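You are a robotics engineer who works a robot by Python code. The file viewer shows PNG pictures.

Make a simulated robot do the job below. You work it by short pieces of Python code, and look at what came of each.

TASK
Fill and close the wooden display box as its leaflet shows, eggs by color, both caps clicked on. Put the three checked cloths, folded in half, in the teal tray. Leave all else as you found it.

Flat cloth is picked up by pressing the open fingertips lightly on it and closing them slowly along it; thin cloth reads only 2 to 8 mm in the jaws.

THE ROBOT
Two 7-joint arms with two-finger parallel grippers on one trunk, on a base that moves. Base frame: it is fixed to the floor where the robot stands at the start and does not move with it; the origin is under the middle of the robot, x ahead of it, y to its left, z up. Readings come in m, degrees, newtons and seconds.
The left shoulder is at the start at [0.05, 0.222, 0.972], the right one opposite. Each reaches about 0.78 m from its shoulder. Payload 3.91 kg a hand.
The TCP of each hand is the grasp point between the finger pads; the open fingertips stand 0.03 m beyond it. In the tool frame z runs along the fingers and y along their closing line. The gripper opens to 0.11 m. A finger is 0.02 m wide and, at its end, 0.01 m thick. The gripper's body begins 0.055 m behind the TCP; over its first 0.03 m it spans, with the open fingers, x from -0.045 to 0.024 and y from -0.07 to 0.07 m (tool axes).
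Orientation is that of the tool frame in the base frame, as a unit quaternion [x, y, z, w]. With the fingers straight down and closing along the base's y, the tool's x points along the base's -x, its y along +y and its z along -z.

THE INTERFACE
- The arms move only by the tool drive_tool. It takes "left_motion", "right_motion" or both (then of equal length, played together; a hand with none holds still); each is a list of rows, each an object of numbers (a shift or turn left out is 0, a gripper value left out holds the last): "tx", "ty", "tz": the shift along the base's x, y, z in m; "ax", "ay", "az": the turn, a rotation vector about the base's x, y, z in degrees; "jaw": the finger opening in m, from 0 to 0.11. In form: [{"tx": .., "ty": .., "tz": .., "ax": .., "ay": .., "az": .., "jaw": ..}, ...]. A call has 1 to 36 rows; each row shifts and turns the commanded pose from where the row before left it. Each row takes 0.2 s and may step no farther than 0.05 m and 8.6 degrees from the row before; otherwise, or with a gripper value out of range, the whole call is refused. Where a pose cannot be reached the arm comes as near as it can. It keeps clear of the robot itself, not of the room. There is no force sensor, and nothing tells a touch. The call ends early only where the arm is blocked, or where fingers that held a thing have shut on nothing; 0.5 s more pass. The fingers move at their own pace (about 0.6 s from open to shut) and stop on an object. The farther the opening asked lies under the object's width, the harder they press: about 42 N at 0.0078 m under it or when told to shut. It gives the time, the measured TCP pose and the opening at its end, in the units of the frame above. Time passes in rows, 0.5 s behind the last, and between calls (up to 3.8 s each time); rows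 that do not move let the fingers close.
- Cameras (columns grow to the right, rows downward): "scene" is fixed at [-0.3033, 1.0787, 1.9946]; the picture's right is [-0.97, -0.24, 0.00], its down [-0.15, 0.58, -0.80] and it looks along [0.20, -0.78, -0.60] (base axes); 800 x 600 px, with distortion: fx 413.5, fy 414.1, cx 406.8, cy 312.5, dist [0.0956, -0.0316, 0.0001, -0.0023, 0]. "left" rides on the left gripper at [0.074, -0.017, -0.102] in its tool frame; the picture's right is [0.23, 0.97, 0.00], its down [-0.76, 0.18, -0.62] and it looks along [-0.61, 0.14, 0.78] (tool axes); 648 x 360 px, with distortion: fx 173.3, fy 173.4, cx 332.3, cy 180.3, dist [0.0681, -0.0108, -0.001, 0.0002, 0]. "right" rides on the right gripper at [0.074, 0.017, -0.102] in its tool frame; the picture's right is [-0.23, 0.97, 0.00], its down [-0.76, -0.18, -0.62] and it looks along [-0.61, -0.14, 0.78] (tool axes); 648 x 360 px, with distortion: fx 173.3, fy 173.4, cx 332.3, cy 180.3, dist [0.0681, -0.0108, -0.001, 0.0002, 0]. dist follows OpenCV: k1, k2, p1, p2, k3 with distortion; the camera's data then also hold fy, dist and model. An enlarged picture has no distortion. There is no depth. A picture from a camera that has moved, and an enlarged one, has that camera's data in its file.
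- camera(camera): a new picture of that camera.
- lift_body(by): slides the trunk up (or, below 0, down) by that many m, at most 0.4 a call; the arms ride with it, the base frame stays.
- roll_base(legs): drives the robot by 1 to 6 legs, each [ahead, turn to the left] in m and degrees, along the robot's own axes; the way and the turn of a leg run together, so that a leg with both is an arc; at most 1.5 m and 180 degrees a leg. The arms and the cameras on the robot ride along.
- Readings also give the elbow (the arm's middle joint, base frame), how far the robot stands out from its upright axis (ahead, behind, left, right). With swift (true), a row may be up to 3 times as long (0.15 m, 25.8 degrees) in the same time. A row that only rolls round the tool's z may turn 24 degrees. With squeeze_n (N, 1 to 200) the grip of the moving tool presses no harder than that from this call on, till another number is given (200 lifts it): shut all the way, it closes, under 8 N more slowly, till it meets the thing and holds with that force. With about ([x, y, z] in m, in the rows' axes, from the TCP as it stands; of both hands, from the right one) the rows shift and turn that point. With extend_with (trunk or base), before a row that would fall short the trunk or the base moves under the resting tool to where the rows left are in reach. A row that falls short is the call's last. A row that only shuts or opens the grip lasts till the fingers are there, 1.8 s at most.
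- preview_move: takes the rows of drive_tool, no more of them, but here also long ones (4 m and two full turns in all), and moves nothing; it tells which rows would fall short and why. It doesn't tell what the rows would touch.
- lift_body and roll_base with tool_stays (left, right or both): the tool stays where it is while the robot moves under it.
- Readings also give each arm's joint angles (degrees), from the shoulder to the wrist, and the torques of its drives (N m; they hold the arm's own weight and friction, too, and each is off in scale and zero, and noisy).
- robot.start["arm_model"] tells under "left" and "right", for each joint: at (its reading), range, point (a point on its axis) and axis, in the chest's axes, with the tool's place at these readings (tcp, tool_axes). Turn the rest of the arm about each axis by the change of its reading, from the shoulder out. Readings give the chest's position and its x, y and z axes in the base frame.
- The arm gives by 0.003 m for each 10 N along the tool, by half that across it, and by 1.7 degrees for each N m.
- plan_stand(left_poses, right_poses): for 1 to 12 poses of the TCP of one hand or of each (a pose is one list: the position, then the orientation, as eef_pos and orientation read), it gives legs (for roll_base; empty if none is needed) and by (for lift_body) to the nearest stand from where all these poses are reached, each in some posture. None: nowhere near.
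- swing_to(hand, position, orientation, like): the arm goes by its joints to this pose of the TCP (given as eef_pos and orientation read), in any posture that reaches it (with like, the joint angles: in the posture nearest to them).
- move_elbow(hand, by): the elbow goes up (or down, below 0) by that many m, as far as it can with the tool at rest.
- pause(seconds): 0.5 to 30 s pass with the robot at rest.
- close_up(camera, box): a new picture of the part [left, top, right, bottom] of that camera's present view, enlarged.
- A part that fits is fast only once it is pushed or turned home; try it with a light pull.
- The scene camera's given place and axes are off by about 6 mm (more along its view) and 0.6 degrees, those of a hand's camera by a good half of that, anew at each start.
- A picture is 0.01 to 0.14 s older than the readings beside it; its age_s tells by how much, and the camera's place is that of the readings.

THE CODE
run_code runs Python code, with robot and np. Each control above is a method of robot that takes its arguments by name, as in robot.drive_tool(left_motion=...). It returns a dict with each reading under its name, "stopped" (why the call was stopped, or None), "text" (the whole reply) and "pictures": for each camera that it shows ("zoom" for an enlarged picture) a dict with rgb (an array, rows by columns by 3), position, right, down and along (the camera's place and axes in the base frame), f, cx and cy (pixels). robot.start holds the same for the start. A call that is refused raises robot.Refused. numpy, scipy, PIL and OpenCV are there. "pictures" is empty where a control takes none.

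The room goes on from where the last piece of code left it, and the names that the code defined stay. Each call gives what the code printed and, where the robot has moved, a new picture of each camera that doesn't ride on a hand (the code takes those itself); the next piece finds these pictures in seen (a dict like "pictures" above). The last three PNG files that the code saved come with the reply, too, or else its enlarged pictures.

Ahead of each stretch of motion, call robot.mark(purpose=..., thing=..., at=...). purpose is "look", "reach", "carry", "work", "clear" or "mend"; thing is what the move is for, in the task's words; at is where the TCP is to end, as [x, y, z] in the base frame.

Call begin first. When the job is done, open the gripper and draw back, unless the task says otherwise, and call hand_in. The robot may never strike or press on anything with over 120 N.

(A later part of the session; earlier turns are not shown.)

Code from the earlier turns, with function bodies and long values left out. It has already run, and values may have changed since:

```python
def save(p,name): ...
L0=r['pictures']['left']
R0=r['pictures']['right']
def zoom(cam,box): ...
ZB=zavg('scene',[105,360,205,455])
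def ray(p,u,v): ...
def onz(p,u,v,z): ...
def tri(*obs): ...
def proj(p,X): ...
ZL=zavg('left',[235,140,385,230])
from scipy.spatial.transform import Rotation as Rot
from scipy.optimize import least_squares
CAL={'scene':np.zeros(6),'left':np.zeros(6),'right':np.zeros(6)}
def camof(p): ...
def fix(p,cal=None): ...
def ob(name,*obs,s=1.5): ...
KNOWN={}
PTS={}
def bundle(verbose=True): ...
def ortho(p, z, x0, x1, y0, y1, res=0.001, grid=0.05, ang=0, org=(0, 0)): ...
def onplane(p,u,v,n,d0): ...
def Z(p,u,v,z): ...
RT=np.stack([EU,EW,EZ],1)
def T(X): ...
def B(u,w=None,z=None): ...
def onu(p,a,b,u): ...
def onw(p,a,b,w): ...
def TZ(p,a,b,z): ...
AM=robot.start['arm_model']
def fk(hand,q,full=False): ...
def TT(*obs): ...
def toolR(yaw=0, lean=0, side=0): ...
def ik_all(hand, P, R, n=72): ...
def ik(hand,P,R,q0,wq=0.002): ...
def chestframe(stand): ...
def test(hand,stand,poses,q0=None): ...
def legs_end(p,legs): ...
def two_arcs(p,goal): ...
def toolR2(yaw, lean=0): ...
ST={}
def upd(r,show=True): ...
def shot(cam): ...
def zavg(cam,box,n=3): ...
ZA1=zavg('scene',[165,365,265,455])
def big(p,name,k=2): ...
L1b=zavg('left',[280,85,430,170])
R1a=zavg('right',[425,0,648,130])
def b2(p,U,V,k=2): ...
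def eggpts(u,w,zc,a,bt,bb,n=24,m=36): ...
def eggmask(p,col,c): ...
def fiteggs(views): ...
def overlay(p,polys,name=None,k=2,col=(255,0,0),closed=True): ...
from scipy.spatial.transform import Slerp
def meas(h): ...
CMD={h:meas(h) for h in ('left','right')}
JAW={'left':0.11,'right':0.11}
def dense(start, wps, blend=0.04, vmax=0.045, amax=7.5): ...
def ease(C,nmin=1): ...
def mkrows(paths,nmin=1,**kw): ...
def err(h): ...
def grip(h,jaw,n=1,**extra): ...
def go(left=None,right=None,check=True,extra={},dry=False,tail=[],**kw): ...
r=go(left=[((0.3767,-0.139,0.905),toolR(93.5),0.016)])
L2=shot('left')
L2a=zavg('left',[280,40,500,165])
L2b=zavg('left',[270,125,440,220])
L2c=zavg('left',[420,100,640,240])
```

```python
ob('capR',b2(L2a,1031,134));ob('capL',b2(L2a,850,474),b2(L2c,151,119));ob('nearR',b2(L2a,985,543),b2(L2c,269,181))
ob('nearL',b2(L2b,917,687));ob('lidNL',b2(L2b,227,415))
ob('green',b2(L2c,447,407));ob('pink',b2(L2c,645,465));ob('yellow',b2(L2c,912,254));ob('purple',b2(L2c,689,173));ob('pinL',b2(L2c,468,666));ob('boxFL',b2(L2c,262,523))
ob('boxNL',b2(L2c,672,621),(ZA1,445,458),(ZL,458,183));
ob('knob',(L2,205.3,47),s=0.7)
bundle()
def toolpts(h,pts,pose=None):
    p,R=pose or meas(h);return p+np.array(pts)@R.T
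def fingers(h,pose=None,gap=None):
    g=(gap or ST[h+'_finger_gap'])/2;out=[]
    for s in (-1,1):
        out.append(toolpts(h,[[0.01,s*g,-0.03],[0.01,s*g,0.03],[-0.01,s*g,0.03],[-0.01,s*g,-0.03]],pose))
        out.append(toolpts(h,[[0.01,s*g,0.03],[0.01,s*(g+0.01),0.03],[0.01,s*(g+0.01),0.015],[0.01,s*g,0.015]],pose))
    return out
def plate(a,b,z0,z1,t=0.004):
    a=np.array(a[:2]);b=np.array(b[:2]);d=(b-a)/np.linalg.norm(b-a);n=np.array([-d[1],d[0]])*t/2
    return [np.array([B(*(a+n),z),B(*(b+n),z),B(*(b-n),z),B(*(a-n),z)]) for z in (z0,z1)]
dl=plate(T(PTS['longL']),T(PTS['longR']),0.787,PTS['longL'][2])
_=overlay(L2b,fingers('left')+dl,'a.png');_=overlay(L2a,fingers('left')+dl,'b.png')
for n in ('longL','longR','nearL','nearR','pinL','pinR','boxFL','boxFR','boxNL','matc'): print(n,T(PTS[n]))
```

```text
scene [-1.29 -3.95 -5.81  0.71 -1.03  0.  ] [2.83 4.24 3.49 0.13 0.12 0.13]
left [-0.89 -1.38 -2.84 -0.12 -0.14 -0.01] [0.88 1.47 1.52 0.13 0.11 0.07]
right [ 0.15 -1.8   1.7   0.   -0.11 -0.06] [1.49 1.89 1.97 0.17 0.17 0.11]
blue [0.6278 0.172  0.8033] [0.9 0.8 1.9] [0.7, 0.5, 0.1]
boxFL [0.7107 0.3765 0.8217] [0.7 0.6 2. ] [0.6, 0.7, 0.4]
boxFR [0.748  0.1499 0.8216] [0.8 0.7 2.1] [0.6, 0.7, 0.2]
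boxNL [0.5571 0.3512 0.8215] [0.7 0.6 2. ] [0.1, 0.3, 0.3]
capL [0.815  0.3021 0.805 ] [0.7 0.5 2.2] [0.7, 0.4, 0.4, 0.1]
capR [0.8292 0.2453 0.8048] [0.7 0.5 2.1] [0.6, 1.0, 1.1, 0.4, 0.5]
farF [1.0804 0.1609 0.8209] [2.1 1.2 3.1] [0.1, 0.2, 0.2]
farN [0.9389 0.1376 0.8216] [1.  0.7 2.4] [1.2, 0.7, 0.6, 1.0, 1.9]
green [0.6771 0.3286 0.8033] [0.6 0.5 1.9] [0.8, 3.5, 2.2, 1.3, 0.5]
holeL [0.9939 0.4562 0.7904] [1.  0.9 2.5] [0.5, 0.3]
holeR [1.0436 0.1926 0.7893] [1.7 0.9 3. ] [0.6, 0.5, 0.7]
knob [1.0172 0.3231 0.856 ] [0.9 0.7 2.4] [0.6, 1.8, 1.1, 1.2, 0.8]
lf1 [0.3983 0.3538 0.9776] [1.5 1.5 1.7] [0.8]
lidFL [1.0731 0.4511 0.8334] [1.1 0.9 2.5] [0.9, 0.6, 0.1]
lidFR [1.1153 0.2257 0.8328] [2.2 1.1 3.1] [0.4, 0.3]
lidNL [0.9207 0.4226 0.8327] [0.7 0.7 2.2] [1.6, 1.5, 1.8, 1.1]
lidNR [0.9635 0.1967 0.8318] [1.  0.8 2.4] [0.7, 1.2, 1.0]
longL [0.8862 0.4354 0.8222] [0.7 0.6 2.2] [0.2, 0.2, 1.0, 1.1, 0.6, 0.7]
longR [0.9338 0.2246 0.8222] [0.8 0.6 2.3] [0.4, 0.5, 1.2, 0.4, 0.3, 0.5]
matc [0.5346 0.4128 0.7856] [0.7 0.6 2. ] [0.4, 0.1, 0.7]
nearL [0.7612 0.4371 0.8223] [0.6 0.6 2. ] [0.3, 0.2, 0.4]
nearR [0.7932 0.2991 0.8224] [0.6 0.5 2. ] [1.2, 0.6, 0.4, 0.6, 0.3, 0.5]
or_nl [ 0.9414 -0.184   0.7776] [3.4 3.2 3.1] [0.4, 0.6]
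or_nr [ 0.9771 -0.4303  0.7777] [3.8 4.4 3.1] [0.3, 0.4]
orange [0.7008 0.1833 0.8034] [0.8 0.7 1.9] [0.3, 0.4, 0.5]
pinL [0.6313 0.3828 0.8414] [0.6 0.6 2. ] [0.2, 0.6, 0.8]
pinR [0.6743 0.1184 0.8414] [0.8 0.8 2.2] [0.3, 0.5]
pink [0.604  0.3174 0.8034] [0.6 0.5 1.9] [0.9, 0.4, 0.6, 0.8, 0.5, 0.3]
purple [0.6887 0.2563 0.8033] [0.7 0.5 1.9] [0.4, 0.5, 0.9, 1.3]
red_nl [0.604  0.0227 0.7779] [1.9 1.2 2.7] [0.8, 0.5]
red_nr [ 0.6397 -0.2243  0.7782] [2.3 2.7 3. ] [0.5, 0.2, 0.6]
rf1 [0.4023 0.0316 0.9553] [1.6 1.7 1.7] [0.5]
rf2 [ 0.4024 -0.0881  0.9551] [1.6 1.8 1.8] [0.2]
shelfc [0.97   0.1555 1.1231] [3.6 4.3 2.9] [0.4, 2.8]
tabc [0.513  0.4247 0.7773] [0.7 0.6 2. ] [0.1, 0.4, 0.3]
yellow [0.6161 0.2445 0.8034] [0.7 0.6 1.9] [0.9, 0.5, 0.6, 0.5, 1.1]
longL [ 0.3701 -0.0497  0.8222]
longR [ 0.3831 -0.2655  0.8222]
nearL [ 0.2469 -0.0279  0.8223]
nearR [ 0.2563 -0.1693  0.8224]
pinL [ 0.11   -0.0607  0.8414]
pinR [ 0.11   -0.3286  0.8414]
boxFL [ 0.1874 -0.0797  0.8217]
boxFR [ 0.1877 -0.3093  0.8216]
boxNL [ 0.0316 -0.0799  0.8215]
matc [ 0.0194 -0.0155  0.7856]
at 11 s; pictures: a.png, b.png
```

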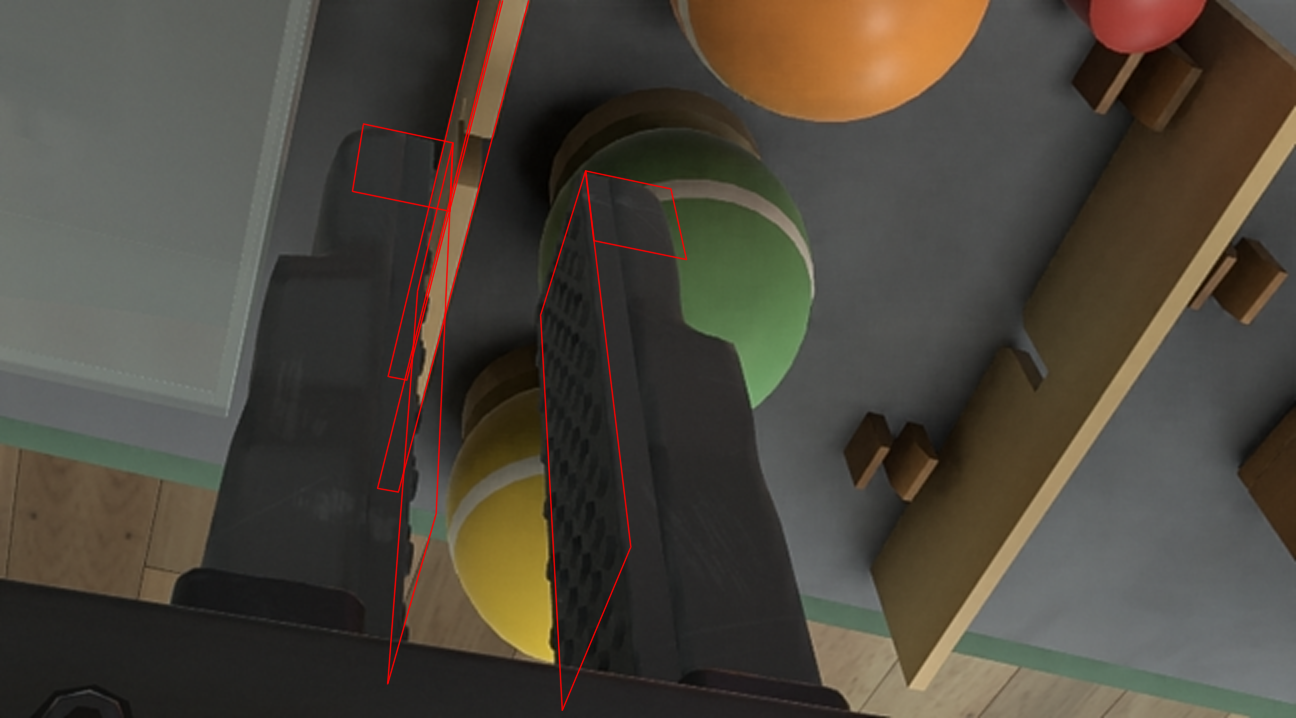

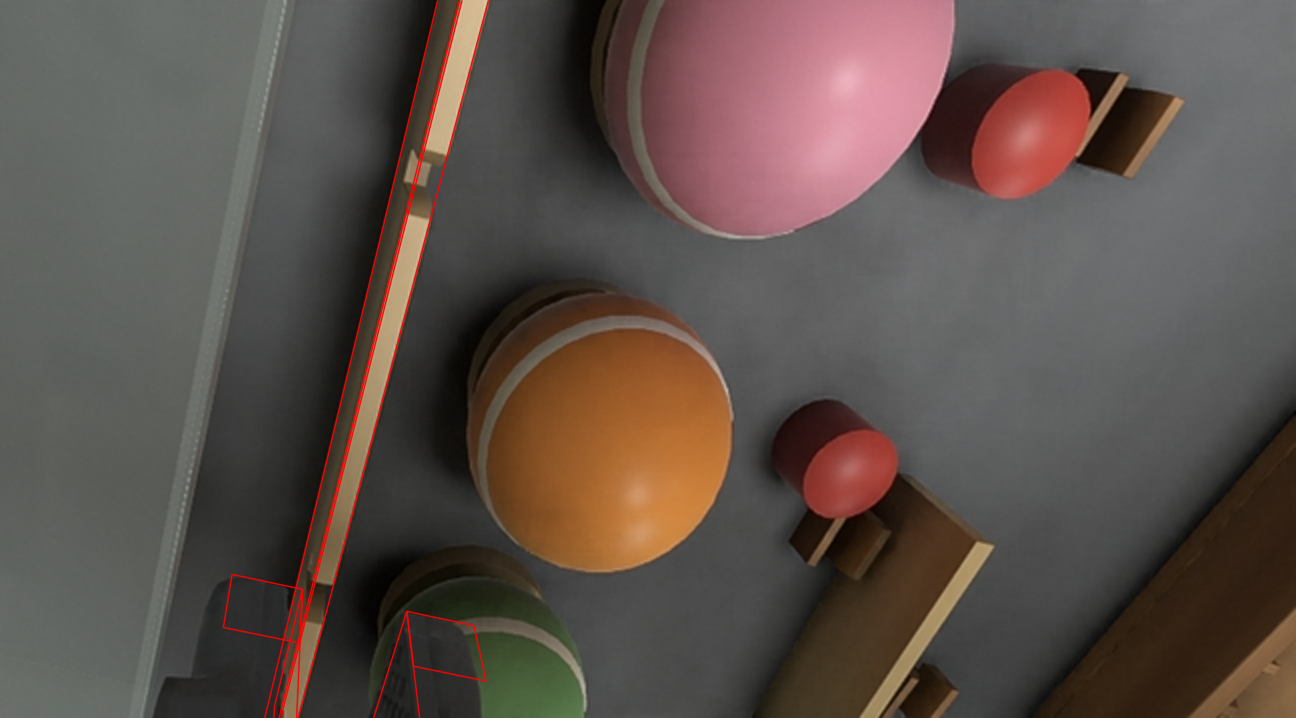

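```python
g=0.0076+0.0009
KNOWN['ft2a']=(toolpts('left',[[0.01,-g,0.03]])[0],0.0003);KNOWN['ft2b']=(toolpts('left',[[0.01,g,0.03]])[0],0.0003)
ob('ft2a',b2(L2b,433,142),s=1);ob('ft2b',b2(L2b,582,174),s=1)
bundle(False);print(CAL)
dl=plate(T(PTS['longL']),T(PTS['longR']),0.787,PTS['longL'][2])
_=overlay(L2b,fingers('left')+dl,'a.png')
for n in ('longL','longR','nearL','nearR','pinL','pinR','boxFL','boxFR','boxNL','matc','capL','capR','pink'): print(n,T(PTS[n]))
a,b=T(PTS['longL']),T(PTS['longR']);print('u at grasp',np.interp(-0.139,[b[1],a[1]],[b[0],a[0]]),np.degrees(np.arctan2(b[0]-a[0],a[1]-b[1])),np.linalg.norm(a-b))
x=fiteggs([L1b,R1a,ZB]);print(x[:4],x[4:].reshape(-1,2))
ZG=zavg('scene',[75,335,175,435]);save(ZG,'b.png')
```

```text
{'scene': array([-3.213 , -1.031 , -6.7343,  0.7807, -0.9385,  0.0328]), 'left': array([ 0.5629, -1.2764, -2.4876, -0.0079, -0.3004, -0.0119]), 'right': array([ 0.4364, -2.2011,  1.213 ,  0.0495, -0.1934, -0.0657])}
longL [ 0.3695 -0.0499  0.8216]
longR [ 0.3823 -0.2656  0.8217]
nearL [ 0.2465 -0.0281  0.8216]
nearR [ 0.2556 -0.1694  0.822 ]
pinL [ 0.1097 -0.0605  0.8407]
pinR [ 0.1092 -0.3282  0.8412]
boxFL [ 0.187  -0.0797  0.8211]
boxFR [ 0.187  -0.3092  0.8213]
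boxNL [ 0.0315 -0.0797  0.8206]
matc [ 0.0191 -0.0153  0.785 ]
capL [ 0.2776 -0.1701  0.8047]
capR [ 0.2824 -0.2283  0.8045]
pink [ 0.0721 -0.1206  0.8028]
u at grasp 0.3748123850687857 3.389649956130186 0.21608912443838066
[0.8162 0.0218 0.0344 0.0242] [[ 0.334  -0.0507]
 [ 0.3339 -0.1077]
 [ 0.334  -0.1657]
 [ 0.3329 -0.2237]
 [ 0.3334 -0.2815]
 [ 0.3334 -0.3396]]
at 11 s; pictures: a.png, b.png
```

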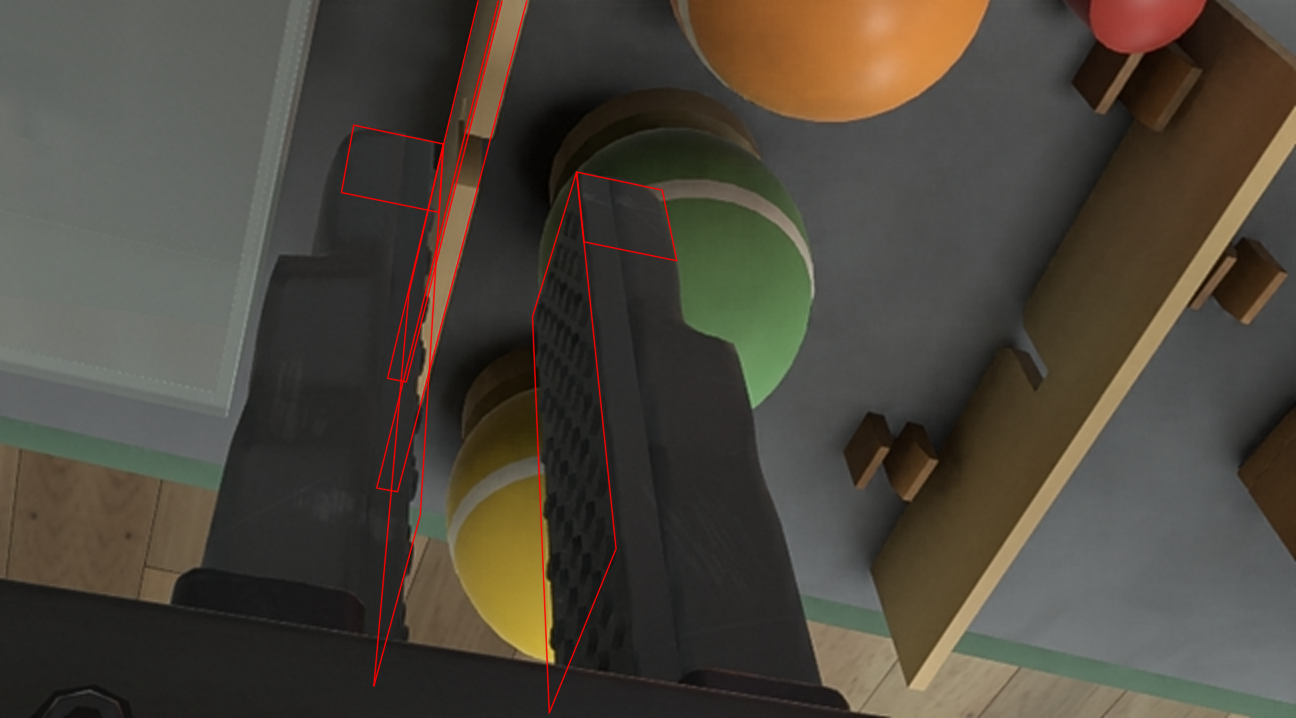

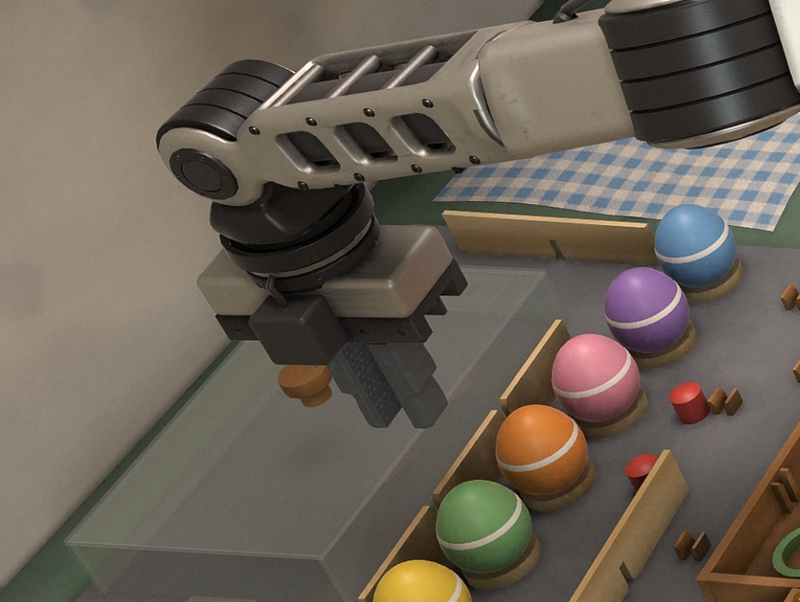

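```python
def camR(p):
    R=np.stack([p['right'],p['down'],p['along']],1).astype(float);U,_,Vt=np.linalg.svd(R);return U@Vt
HE={}
for h,p in (('left',L0),('right',R0)):
    Rt=np.array(AM[h]['tool_axes']).T;U,_,Vt=np.linalg.svd(Rt);Rt=U@Vt
    HE[h]=(Rt.T@(p['position']-np.array(robot.start[h+'_eef_pos'])),Rt.T@camR(p))
print(HE)
def toolpose(p):
    t,Rc=HE[p['cam']];R=camR(p)@Rc.T;return p['position']-R@t,R
print(T(toolpose(L2)[0]),T(meas('left')[0]),np.degrees(Rot.from_matrix(toolpose(L2)[1]@CMD['left'][1].T).as_rotvec())@RT)
r=go(left=[((0.3750,-0.139,0.870),toolR(93.3),None,0.03),((0.3750,-0.139,0.8356),None,None,0.02)])
L3=zavg('left',[270,95,440,190]);big(L3,'a.png')
_=overlay(L3,fingers('left')+dl,'b.png')
```

```text
{'left': (array([ 0.0734, -0.017 , -0.1014]), array([[ 0.2269, -0.7619, -0.6067],
       [ 0.9739,  0.1772,  0.1416],
       [-0.0004, -0.623 ,  0.7822]])), 'right': (array([ 0.073 ,  0.017 , -0.1024]), array([[-0.2274, -0.7617, -0.6067],
       [ 0.9738, -0.178 , -0.1415],
       [-0.0002, -0.623 ,  0.7823]]))}
[ 0.3772 -0.1392  0.9057] [ 0.3765 -0.1388  0.9057] [-0.1635  0.0399  0.3159]
left 5 rows; T [ 0.3743 -0.1387  0.8359] err [-0.7  0.3  0.3] [-0.24  0.09  0.04] gap 0.0152 q [  90.   41. -122.   47.  -67.   68.  -86.] tq [12.49, -1.32, 4.08, -2.78, -0.02, 0.01, 0.03]
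at 12 s; pictures: scene, a.png, b.png
```

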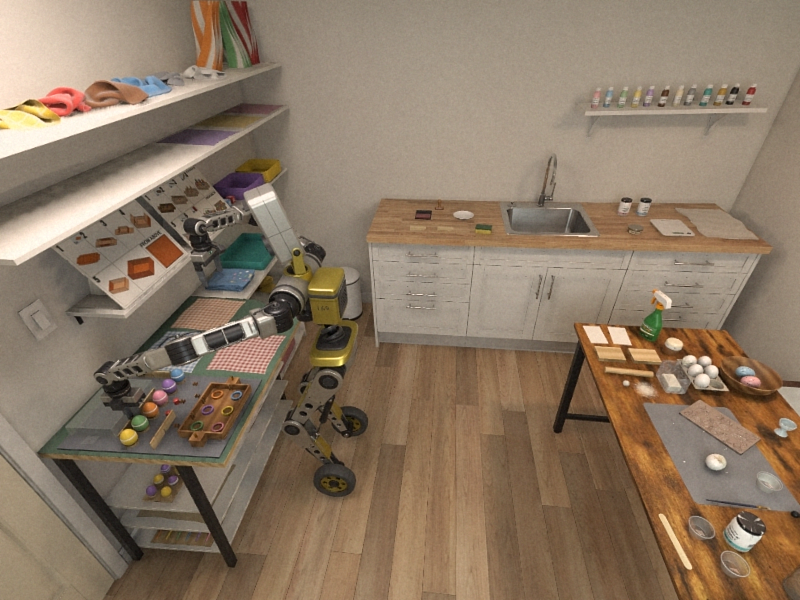

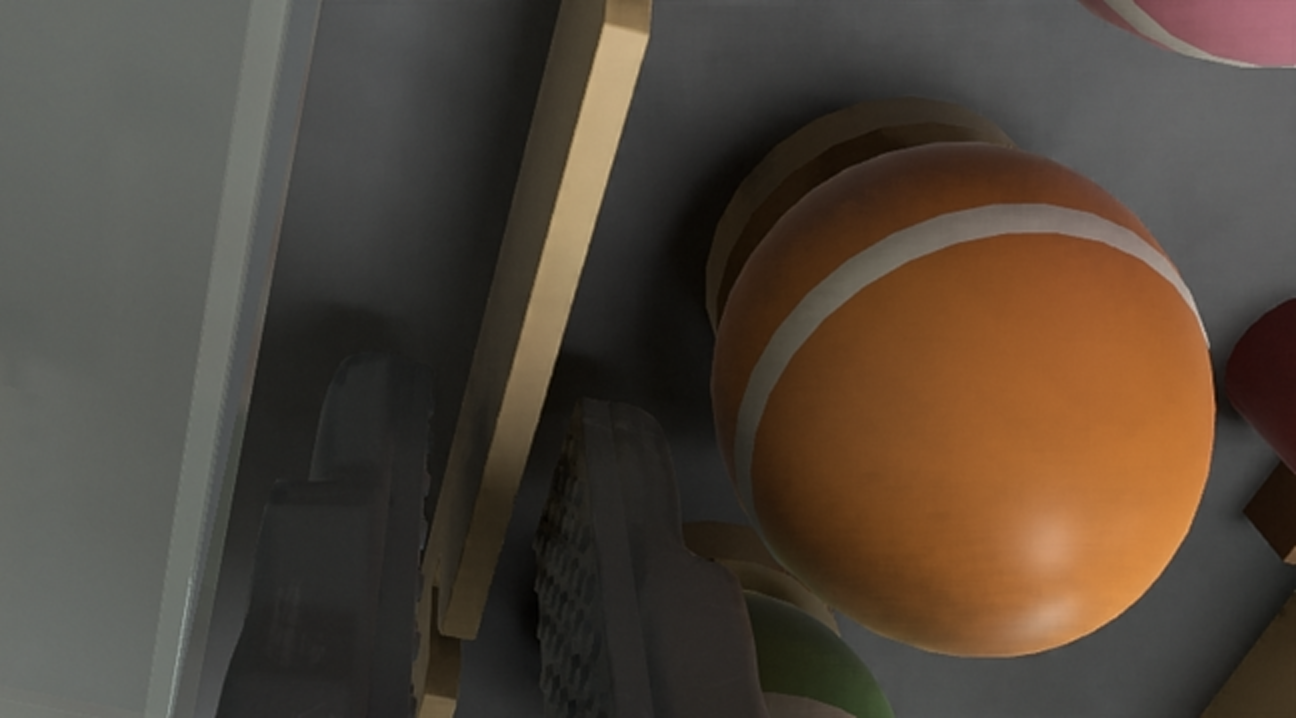

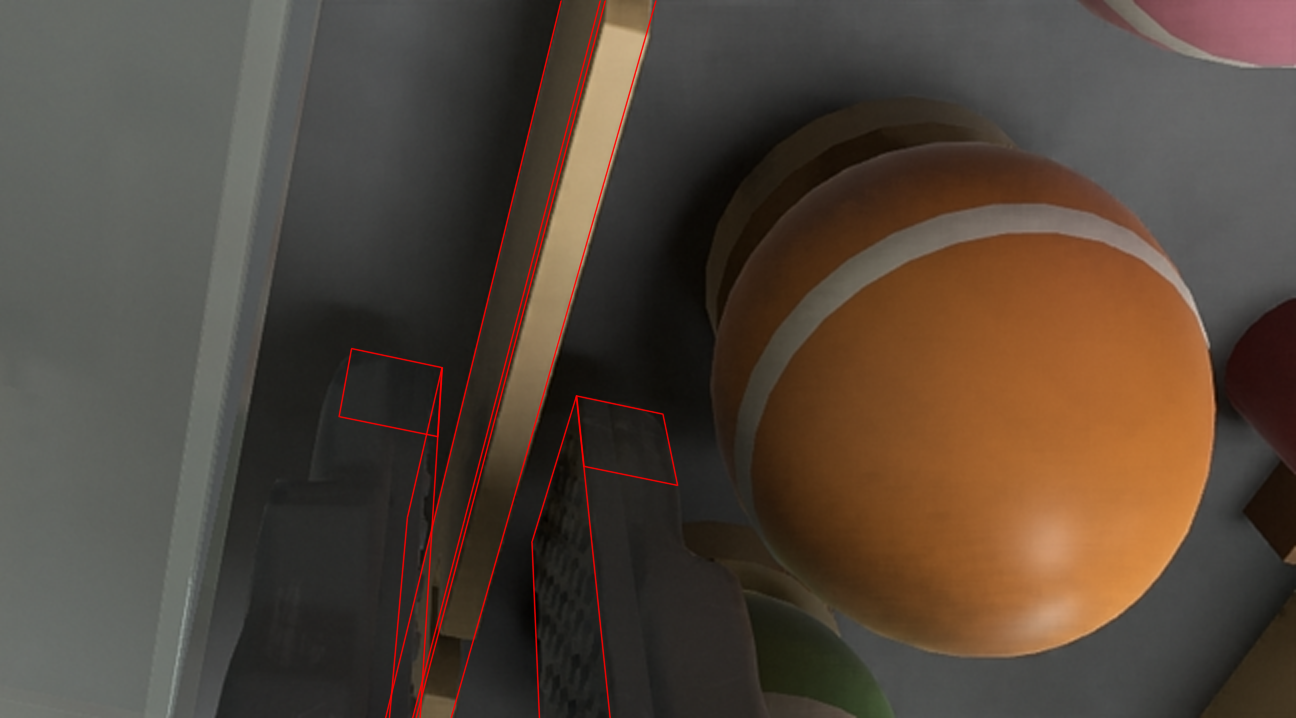

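```python
L3b=zavg('left',[280,0,440,90])
r=grip('left',0.0)
GP=meas('left')
robot.mark(purpose='carry',thing='long divider into the display box',at=list(B(0.1093,-0.1754,0.843)))
r=go(left=[((0.3750,-0.139,0.935),None,None,0.035),((0.22,-0.16,0.93),toolR(91),None),((0.1093,-0.1754,0.895),toolR(90),None),((0.1093,-0.1754,0.878),None,None,0.02)],blend=0.025)
L4=shot('left');big(L4,'a.png')
ZA4=zavg('scene',[165,355,265,455]);save(ZA4,'b.png')
```

```text
left gap 0.0026 T [ 0.3744 -0.1388  0.836 ] err [-0.6  0.2  0.4] [-0.16  0.01  0.04] None
left 11 rows; T [ 0.1089 -0.1751  0.8783] err [-0.4  0.3  0.3] [-0.07  0.09  0.24] gap 0.0026 q [ 109.   95. -124.  127. -100.   79.  -57.] tq [3.29, -4.05, 5.14, 0.4, -0.08, 0.0, 0.06]
at 15 s; pictures: scene, a.png, b.png
```

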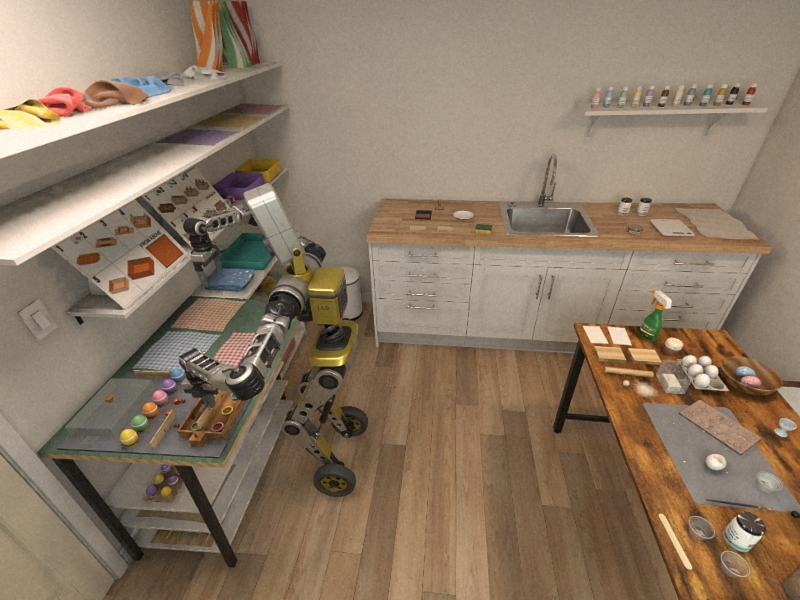

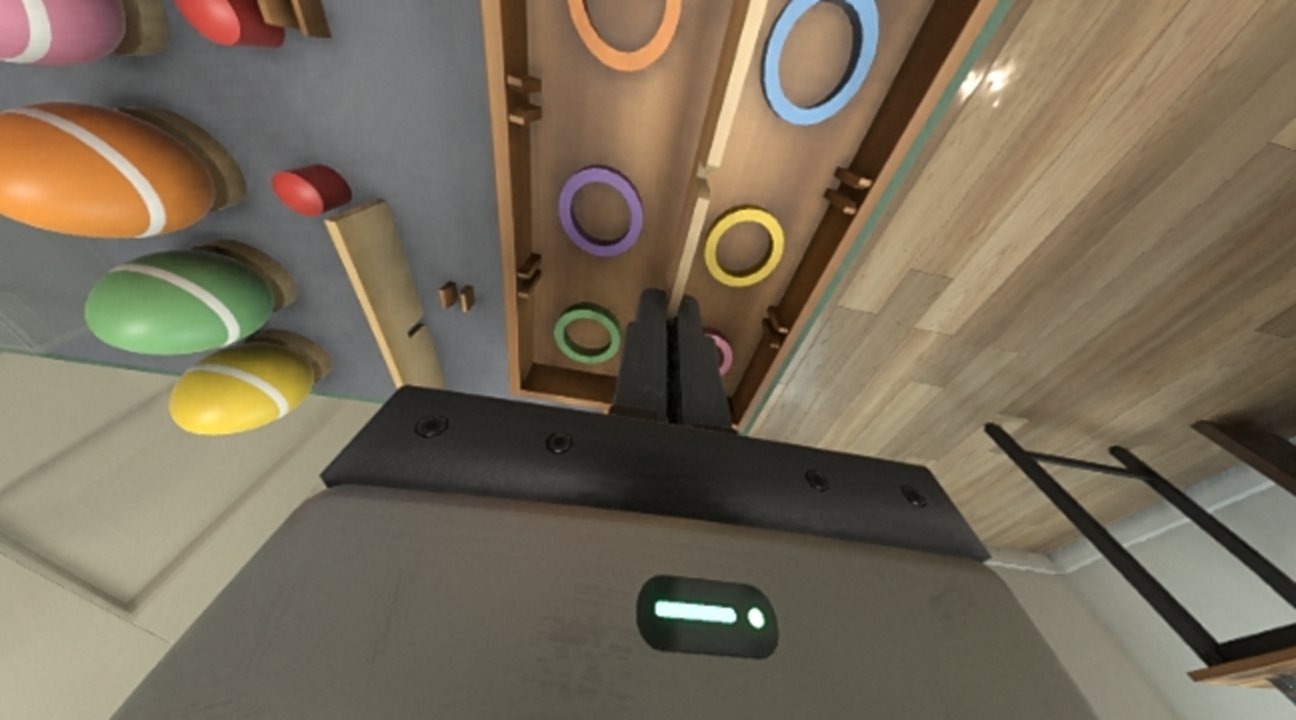

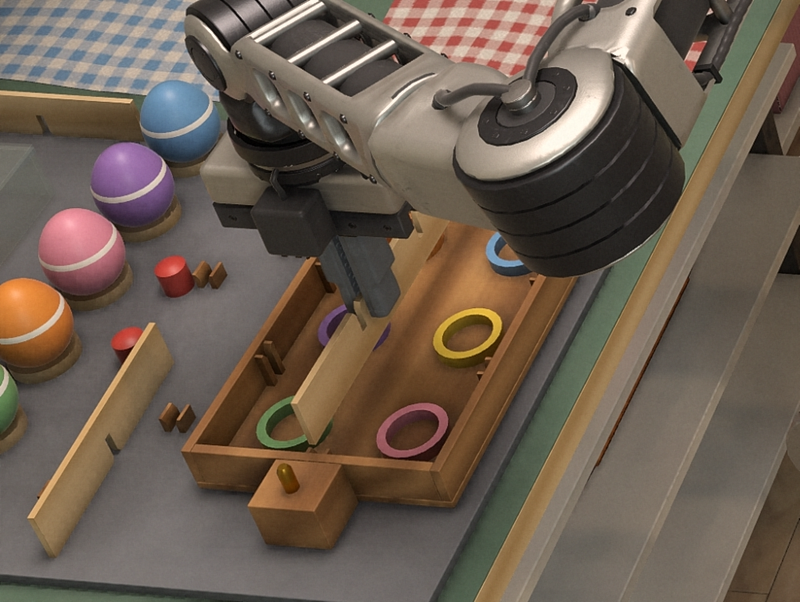

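```python
L4a=zavg('left',[245,20,445,132]);big(L4a,'a.png')
L4b=zavg('left',[245,110,425,215]);big(L4b,'b.png')
L4c=zavg('left',[270,0,450,70]);big(L4c,'c.png')
```

```text
at 15 s; pictures: a.png, b.png, c.png
```

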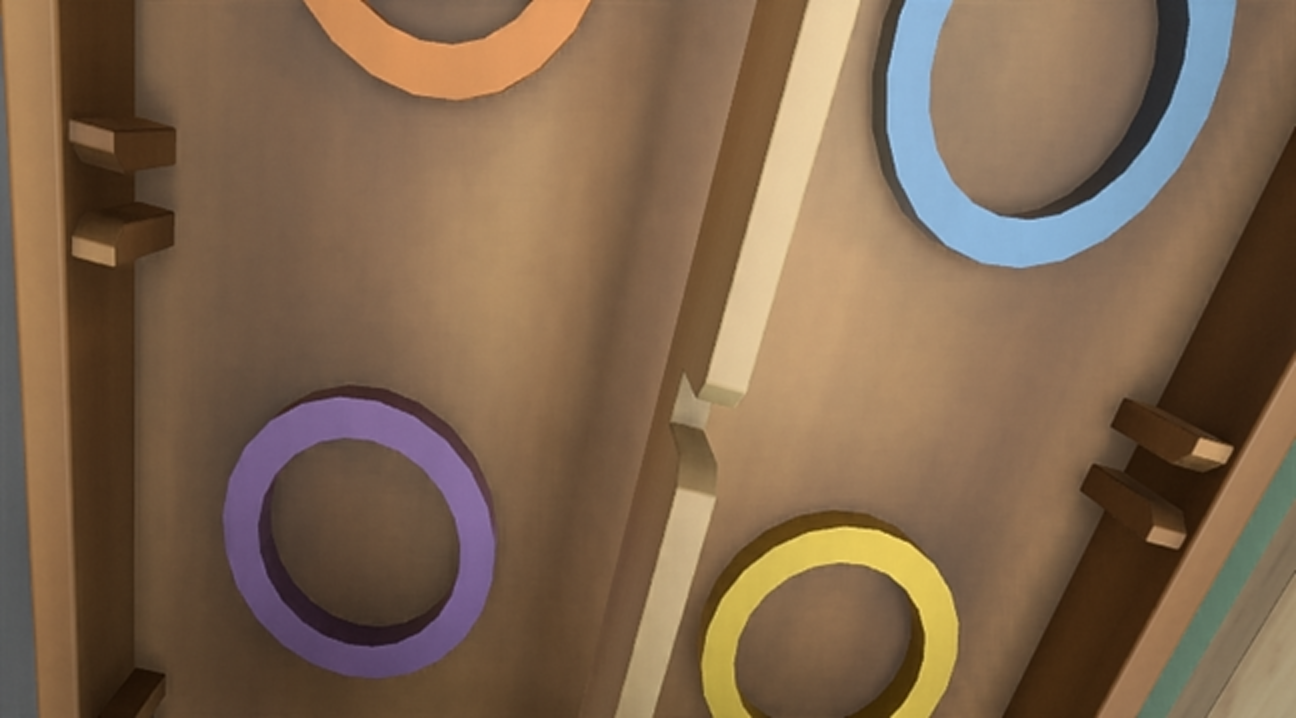

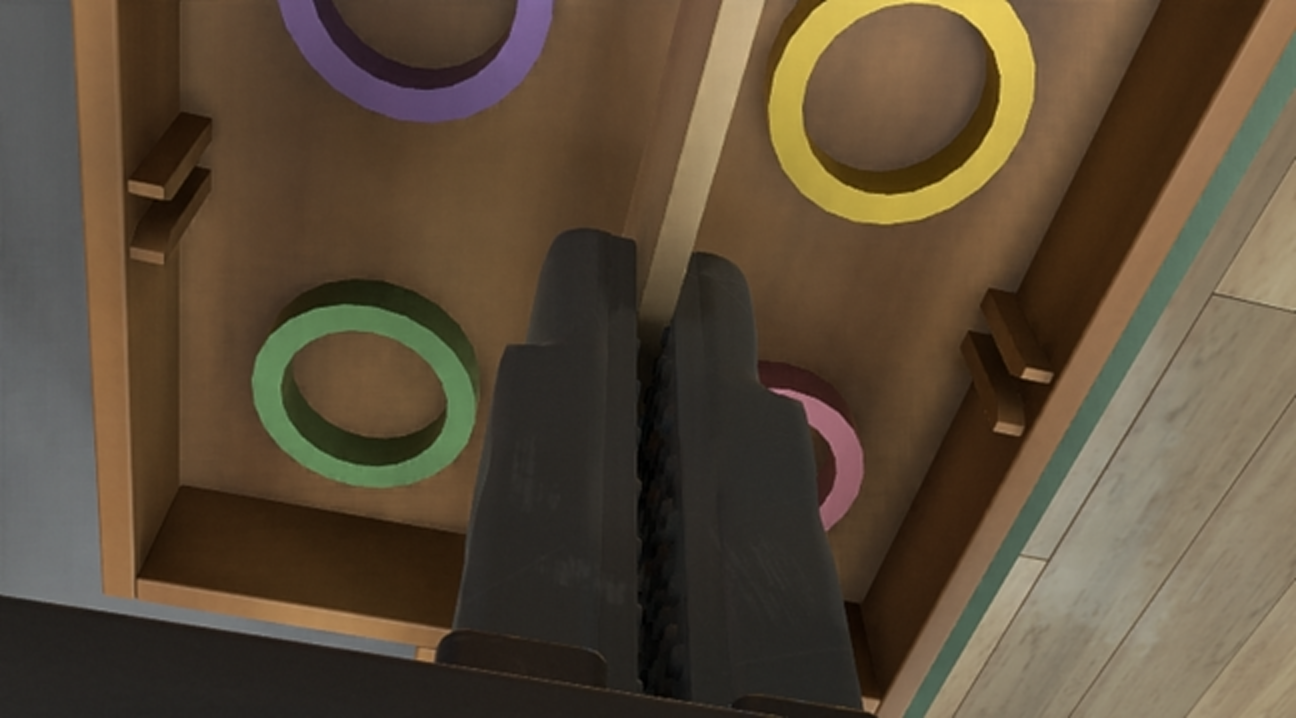

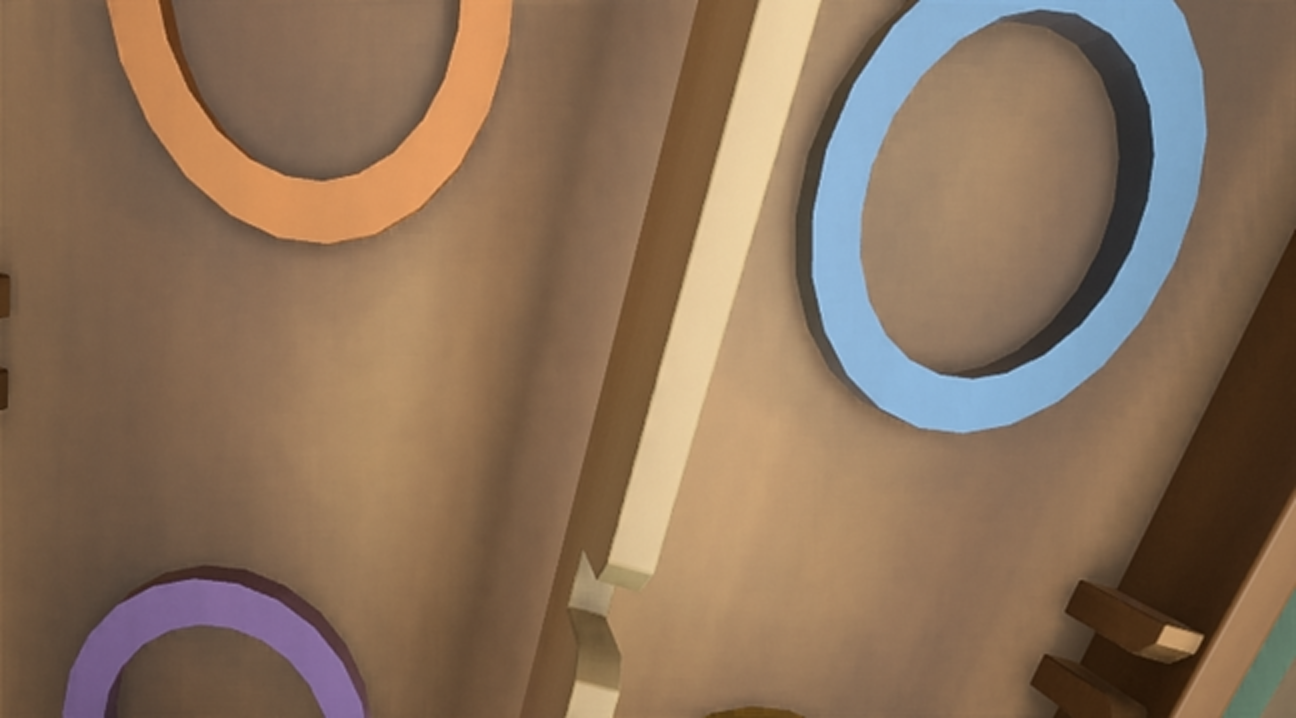

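```python
ob('purple',b2(L4a,359,537));ob('green',b2(L4b,364,396));ob('boxFL',b2(L4b,104,594))
# box model points: (side s=+1 far, groove g=+1 left, rib r=+1 left, kind)
BM=[]
def rib(p,s,g,r,top_wall,top_in,floor):
    # each pair ordered from -w to +w
    for k,pair in (('tw',top_wall),('ti',top_in),('f',floor)):
        for j,uv in enumerate(pair):
            outer=(j==1) if r>0 else (j==0)
            BM.append((b2(p,*uv),s,g,r,k,outer))
rib(L4a,1,-1,-1,[(70,118),(71,143)],[(111,127),(112,150)],[(175,128),(175,164)])
rib(L4a,1,-1,1,[(73,234),(73,258)],[(114,242),(114,266)],[(174,211),(173,245)])
rib(L4a,-1,-1,-1,[(1232,444),(1225,467)],[(1203,437),(1192,461)],[(1126,399),(1112,428)])
rib(L4a,-1,-1,1,[(1186,525),(1180,548)],[(1156,518),(1146,541)],[(1094,465),(1081,492)])
rib(L4b,1,1,-1,[(129,180),(130,193)],[(164,185),(164,198)],[(211,118),(211,143)])
rib(L4b,1,1,1,[(132,246),(132,259)],[(165,251),(164,264)],[(210,171),(209,194)])
rib(L4b,-1,1,-1,[(1052,372),(1049,383)],[(1027,368),(1021,379)],[(991,289),(981,308)])
rib(L4b,-1,1,1,[(1024,425),(1020,436)],[(999,420),(993,431)],[(971,332),(961,351)])
def boxpt(x,a,b,z):
    c,s=np.cos(np.radians(x[2])),np.sin(np.radians(x[2]));return B(x[0]+c*a-s*b,x[1]+s*a+c*b,z)
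def f(x):
    cu,cw,yaw,zt,zf,a,gi,go_,ti,ui,uw=x;r=[]
    for (p,u,v),s,g,rb,k,outer in BM:
        b=g*a+rb*(go_ if outer else (gi if k=='f' else ti))
        r+=list(proj(fix(p),boxpt(x,s*(uw if k=='tw' else ui),b,zf if k=='f' else zt))[0]-[u,v])
    r.append((a-0.0369)/0.00005)
    return np.array(r)
s=least_squares(f,[0.1093,-0.1944,0,0.82,0.793,0.037,0.003,0.007,0.005,0.069,0.073],x_scale=1e-3,loss='soft_l1');print(s.x,np.abs(s.fun).mean())
bundle(False);print(CAL)
s=least_squares(f,s.x,x_scale=1e-3,loss='soft_l1');print(s.x,np.abs(s.fun).mean());BX=s.x
for n in ('pinL','pinR','boxFL','boxFR','boxNL','pink','yellow','blue','green','purple','orange','longL'): print(n,T(PTS[n]))
zt=PTS['longL'][2]+meas('left')[0][2]-GP[0][2]
print('notch',[TZ(*b2(L4a,*uv),zt) for uv in [(710,384),(748,391),(677,487),(715,496)]])
print('edges',[TZ(*b2(L4c,*uv),zt) for uv in [(757,0),(821,0)]],[TZ(*b2(L4b,*uv),zt) for uv in [(643,293),(678,293)]])
```

```text
[ 0.1092 -0.1942 -0.0409  0.8204  0.7954  0.0369  0.0025  0.0065  0.0042  0.0669  0.0715] 0.5009614968243764
{'scene': array([-3.3963, -1.0666, -5.954 ,  0.7695, -0.9482,  0.0364]), 'left': array([ 0.5348, -1.3591, -2.162 , -0.0197, -0.2841, -0.0089]), 'right': array([ 0.6592, -2.1739,  1.4988,  0.0565, -0.1831, -0.0681])}
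[ 0.1091 -0.194  -0.037   0.8201  0.7951  0.0369  0.0025  0.0065  0.0042  0.0669  0.0715] 0.5009263058025248
pinL [ 0.1099 -0.0605  0.8406]
pinR [ 0.1094 -0.3281  0.8411]
boxFL [ 0.187  -0.0795  0.8213]
boxFR [ 0.1871 -0.309   0.8212]
boxNL [ 0.0316 -0.0797  0.8205]
pink [ 0.0723 -0.1206  0.8027]
yellow [ 0.0725 -0.1945  0.8027]
blue [ 0.0723 -0.268   0.8027]
green [ 0.1462 -0.1213  0.8027]
purple [ 0.1462 -0.195   0.8026]
orange [ 0.146  -0.2685  0.8027]
longL [ 0.3696 -0.0499  0.8216]
notch [array([ 0.1107, -0.2348,  0.8639]), array([ 0.1072, -0.235 ,  0.8639]), array([ 0.1111, -0.2258,  0.8639]), array([ 0.1073, -0.2259,  0.8639])]
edges [array([ 0.1113, -0.2676,  0.8639]), array([ 0.1074, -0.2685,  0.8639])] [array([ 0.111 , -0.1866,  0.8639]), array([ 0.1072, -0.1875,  0.8639])]
at 15 s; pictures: none, as the robot has not moved
```

```python
print('bottom edge',onu(*b2(L4c,696,0),0.1113),onu(*b2(L4c,520,717),0.1111))
r=go(left=[((0.1093,-0.1759,0.8645),toolR(89.9),None,0.008)])
e=err('left')
L5=zavg('left',[245,20,445,132]);big(L5,'a.png')
ZA5=zavg('scene',[165,355,265,455]);save(ZA5,'b.png')
```

```text
bottom edge [ 0.1113 -0.2718  0.8264] [ 0.1111 -0.2132  0.8287]
left 2 rows; T [ 0.1087 -0.1753  0.8649] err [-0.6  0.6  0.4] [-0.07  0.09  0.34] gap 0.0026 q [ 107.   94. -125.  126. -102.   76.  -56.] tq [2.93, -3.34, 4.72, 0.98, -0.15, -0.02, 0.12]
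at 16 s; pictures: scene, a.png, b.png
```

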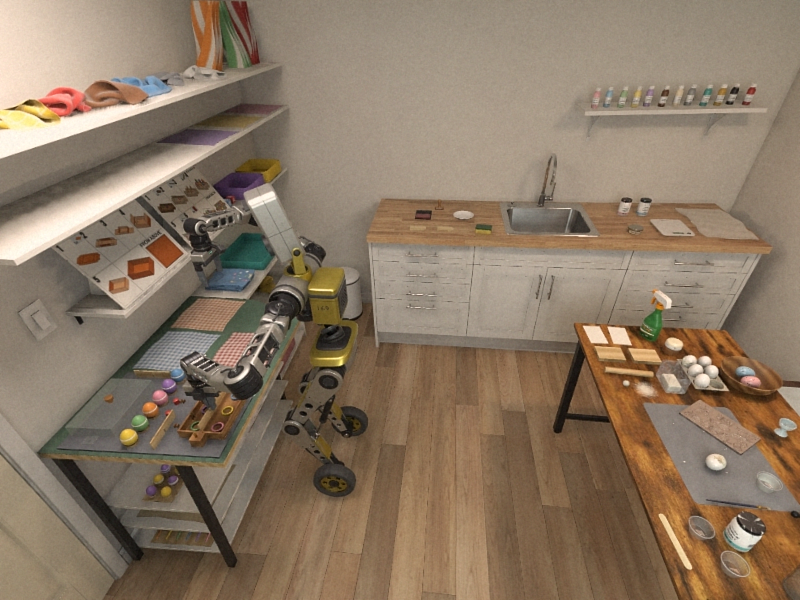

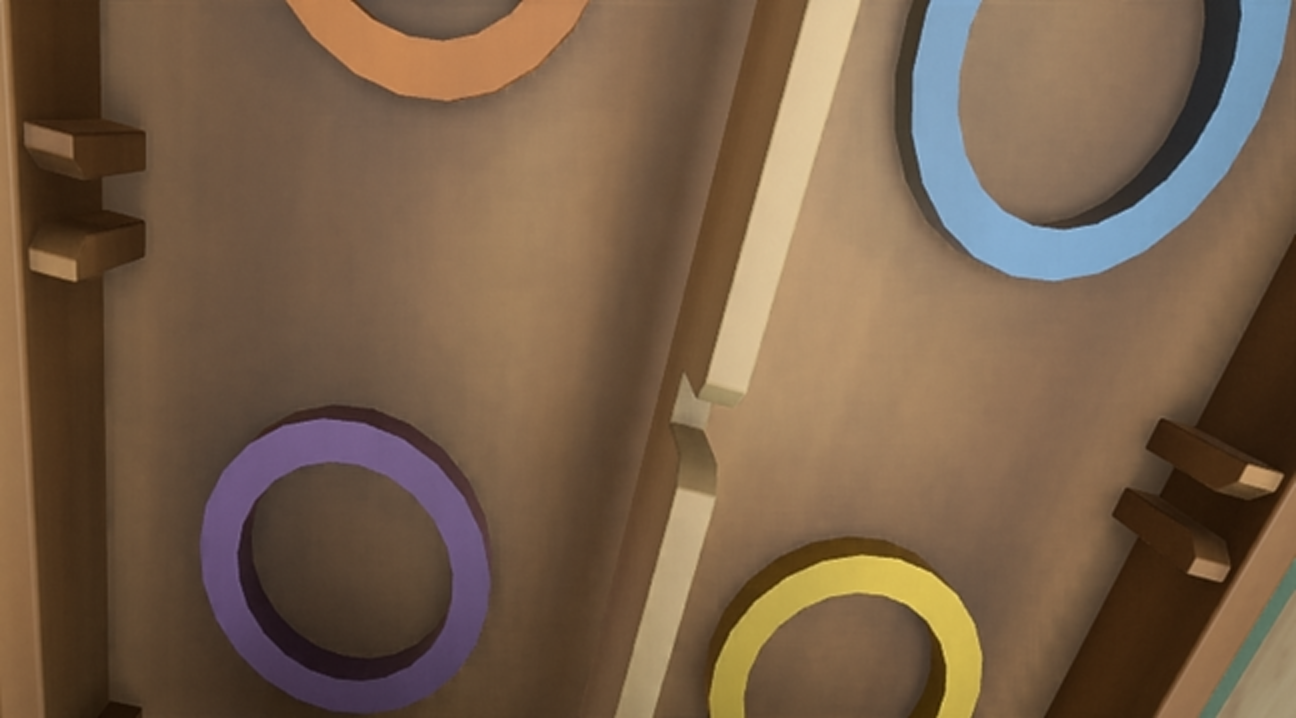

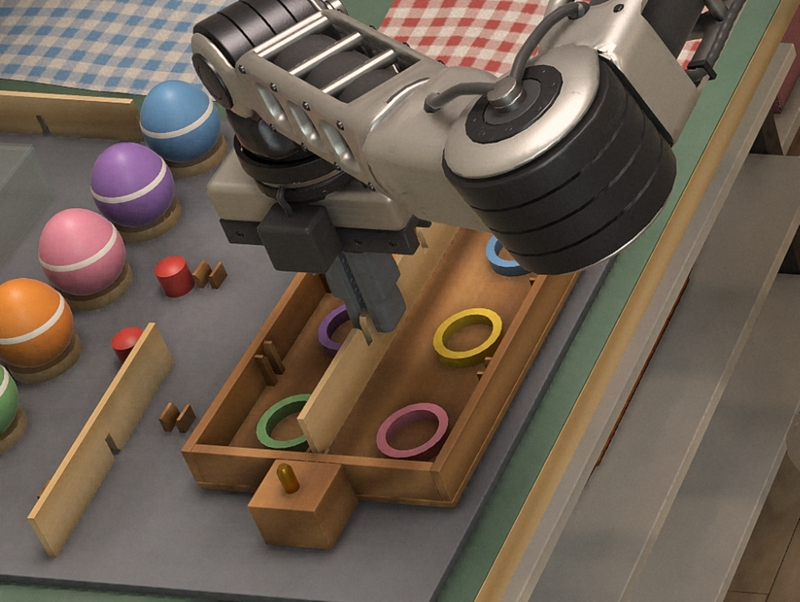

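```python
r=go(left=[((0.1094,-0.1760,0.8440),toolR(89.85),None,0.008)])
L6=zavg('left',[245,20,445,132]);big(L6,'a.png')
ZA6=zavg('scene',[165,355,265,455]);save(ZA6,'b.png')
```

```text
left 5 rows; T [ 0.1088 -0.1755  0.8441] err [-0.6  0.5  0.1] [-0.24  0.1   0.39] gap 0.0026 q [ 104.   92. -127.  125. -104.   72.  -55.] tq [3.58, -3.0, 5.16, 0.54, -0.12, 0.04, 0.03]
at 18 s; pictures: scene, a.png, b.png
```

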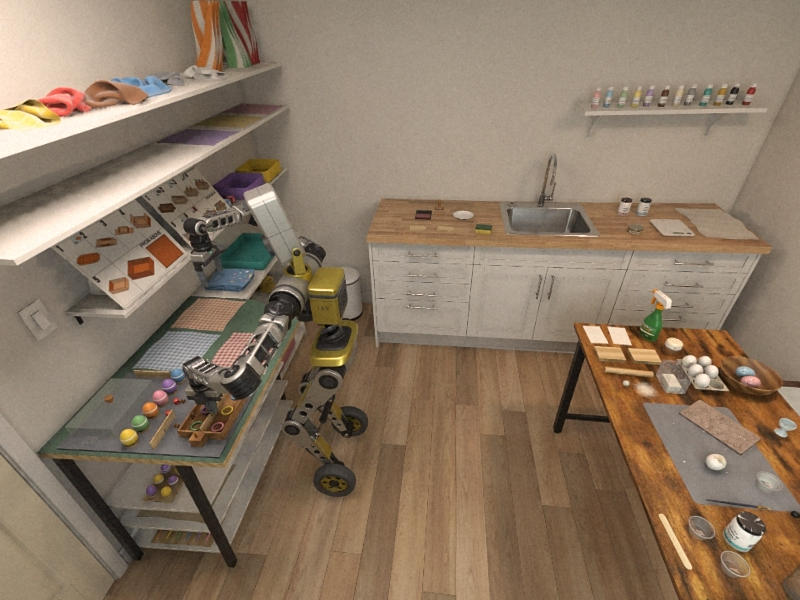

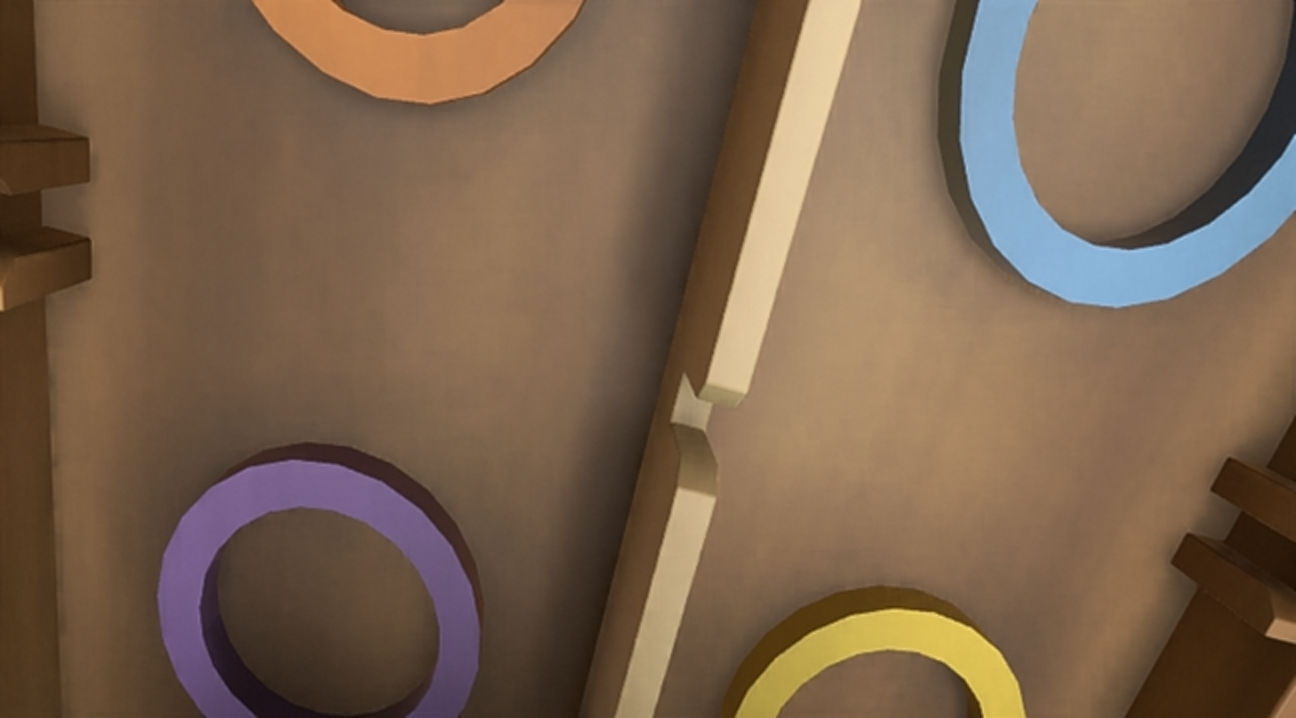

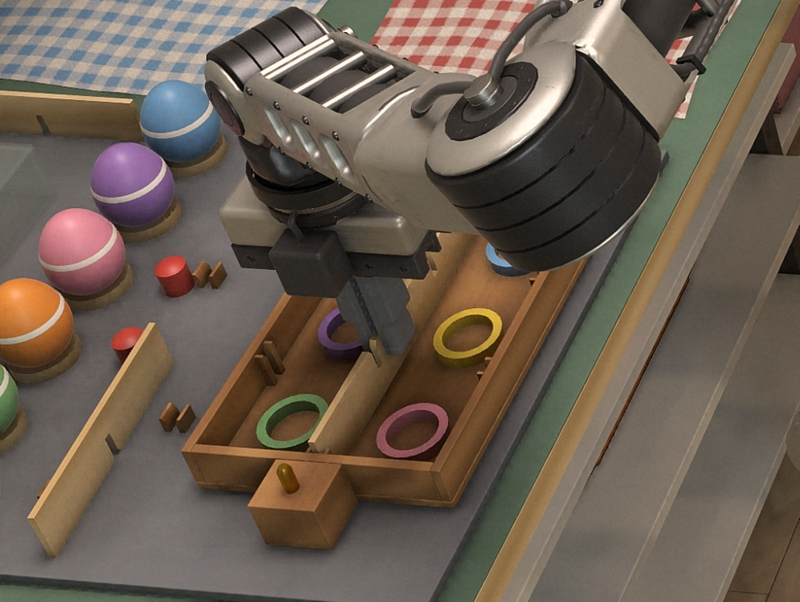

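```python
robot.mark(purpose='clear',thing='long divider',at=list(B(0.1094,-0.176,0.885)))
r=grip('left',0.018)
L7=zavg('left',[245,20,445,132]);big(L7,'a.png')
a,b=T(PTS['nearL']),T(PTS['nearR']);c=(a+b)/2;d=(a-b)/np.linalg.norm(a-b);yaw=90+np.degrees(np.arctan2(b[0]-a[0],a[1]-b[1]));print(a,b,c,yaw,np.linalg.norm(a-b))
gp=c+0.022*d
robot.mark(purpose='reach',thing='first cross divider',at=list(B(gp[0],gp[1],0.8356)))
r=go(left=[((0.1094,-0.176,0.89),None,None,0.03),((gp[0]+0.0005,gp[1]-0.0003,0.89),toolR(yaw-0.2),None),((gp[0]+0.0005,gp[1]-0.0003,0.8356),None,None,0.02)],blend=0.025)
L8=zavg('left',[250,20,450,190]);
dn=plate(a,b,0.785,a[2]);_=overlay(L8,fingers('left')+dn,'b.png')
ZA8=zavg('scene',[165,355,265,455]);save(ZA8,'c.png')
```

```text
left gap 0.0178 T [ 0.1088 -0.1755  0.844 ] err [-0.6  0.5  0. ] [-0.24  0.1  -0.09] None
[ 0.2466 -0.0281  0.8216] [ 0.2557 -0.1693  0.822 ] [ 0.2512 -0.0987  0.8218] 93.69012999394435 0.14153591285058997
left 9 rows; T [ 0.2498 -0.0768  0.8359] err [-0.5  0.3  0.3] [0.17 0.15 0.24] gap 0.0178 q [  94.   70. -118.   80.  -84.   67.  -78.] tq [9.07, -1.06, 5.79, -0.64, -0.19, 0.12, 0.11]
at 20 s; pictures: scene, a.png, b.png, c.png
```

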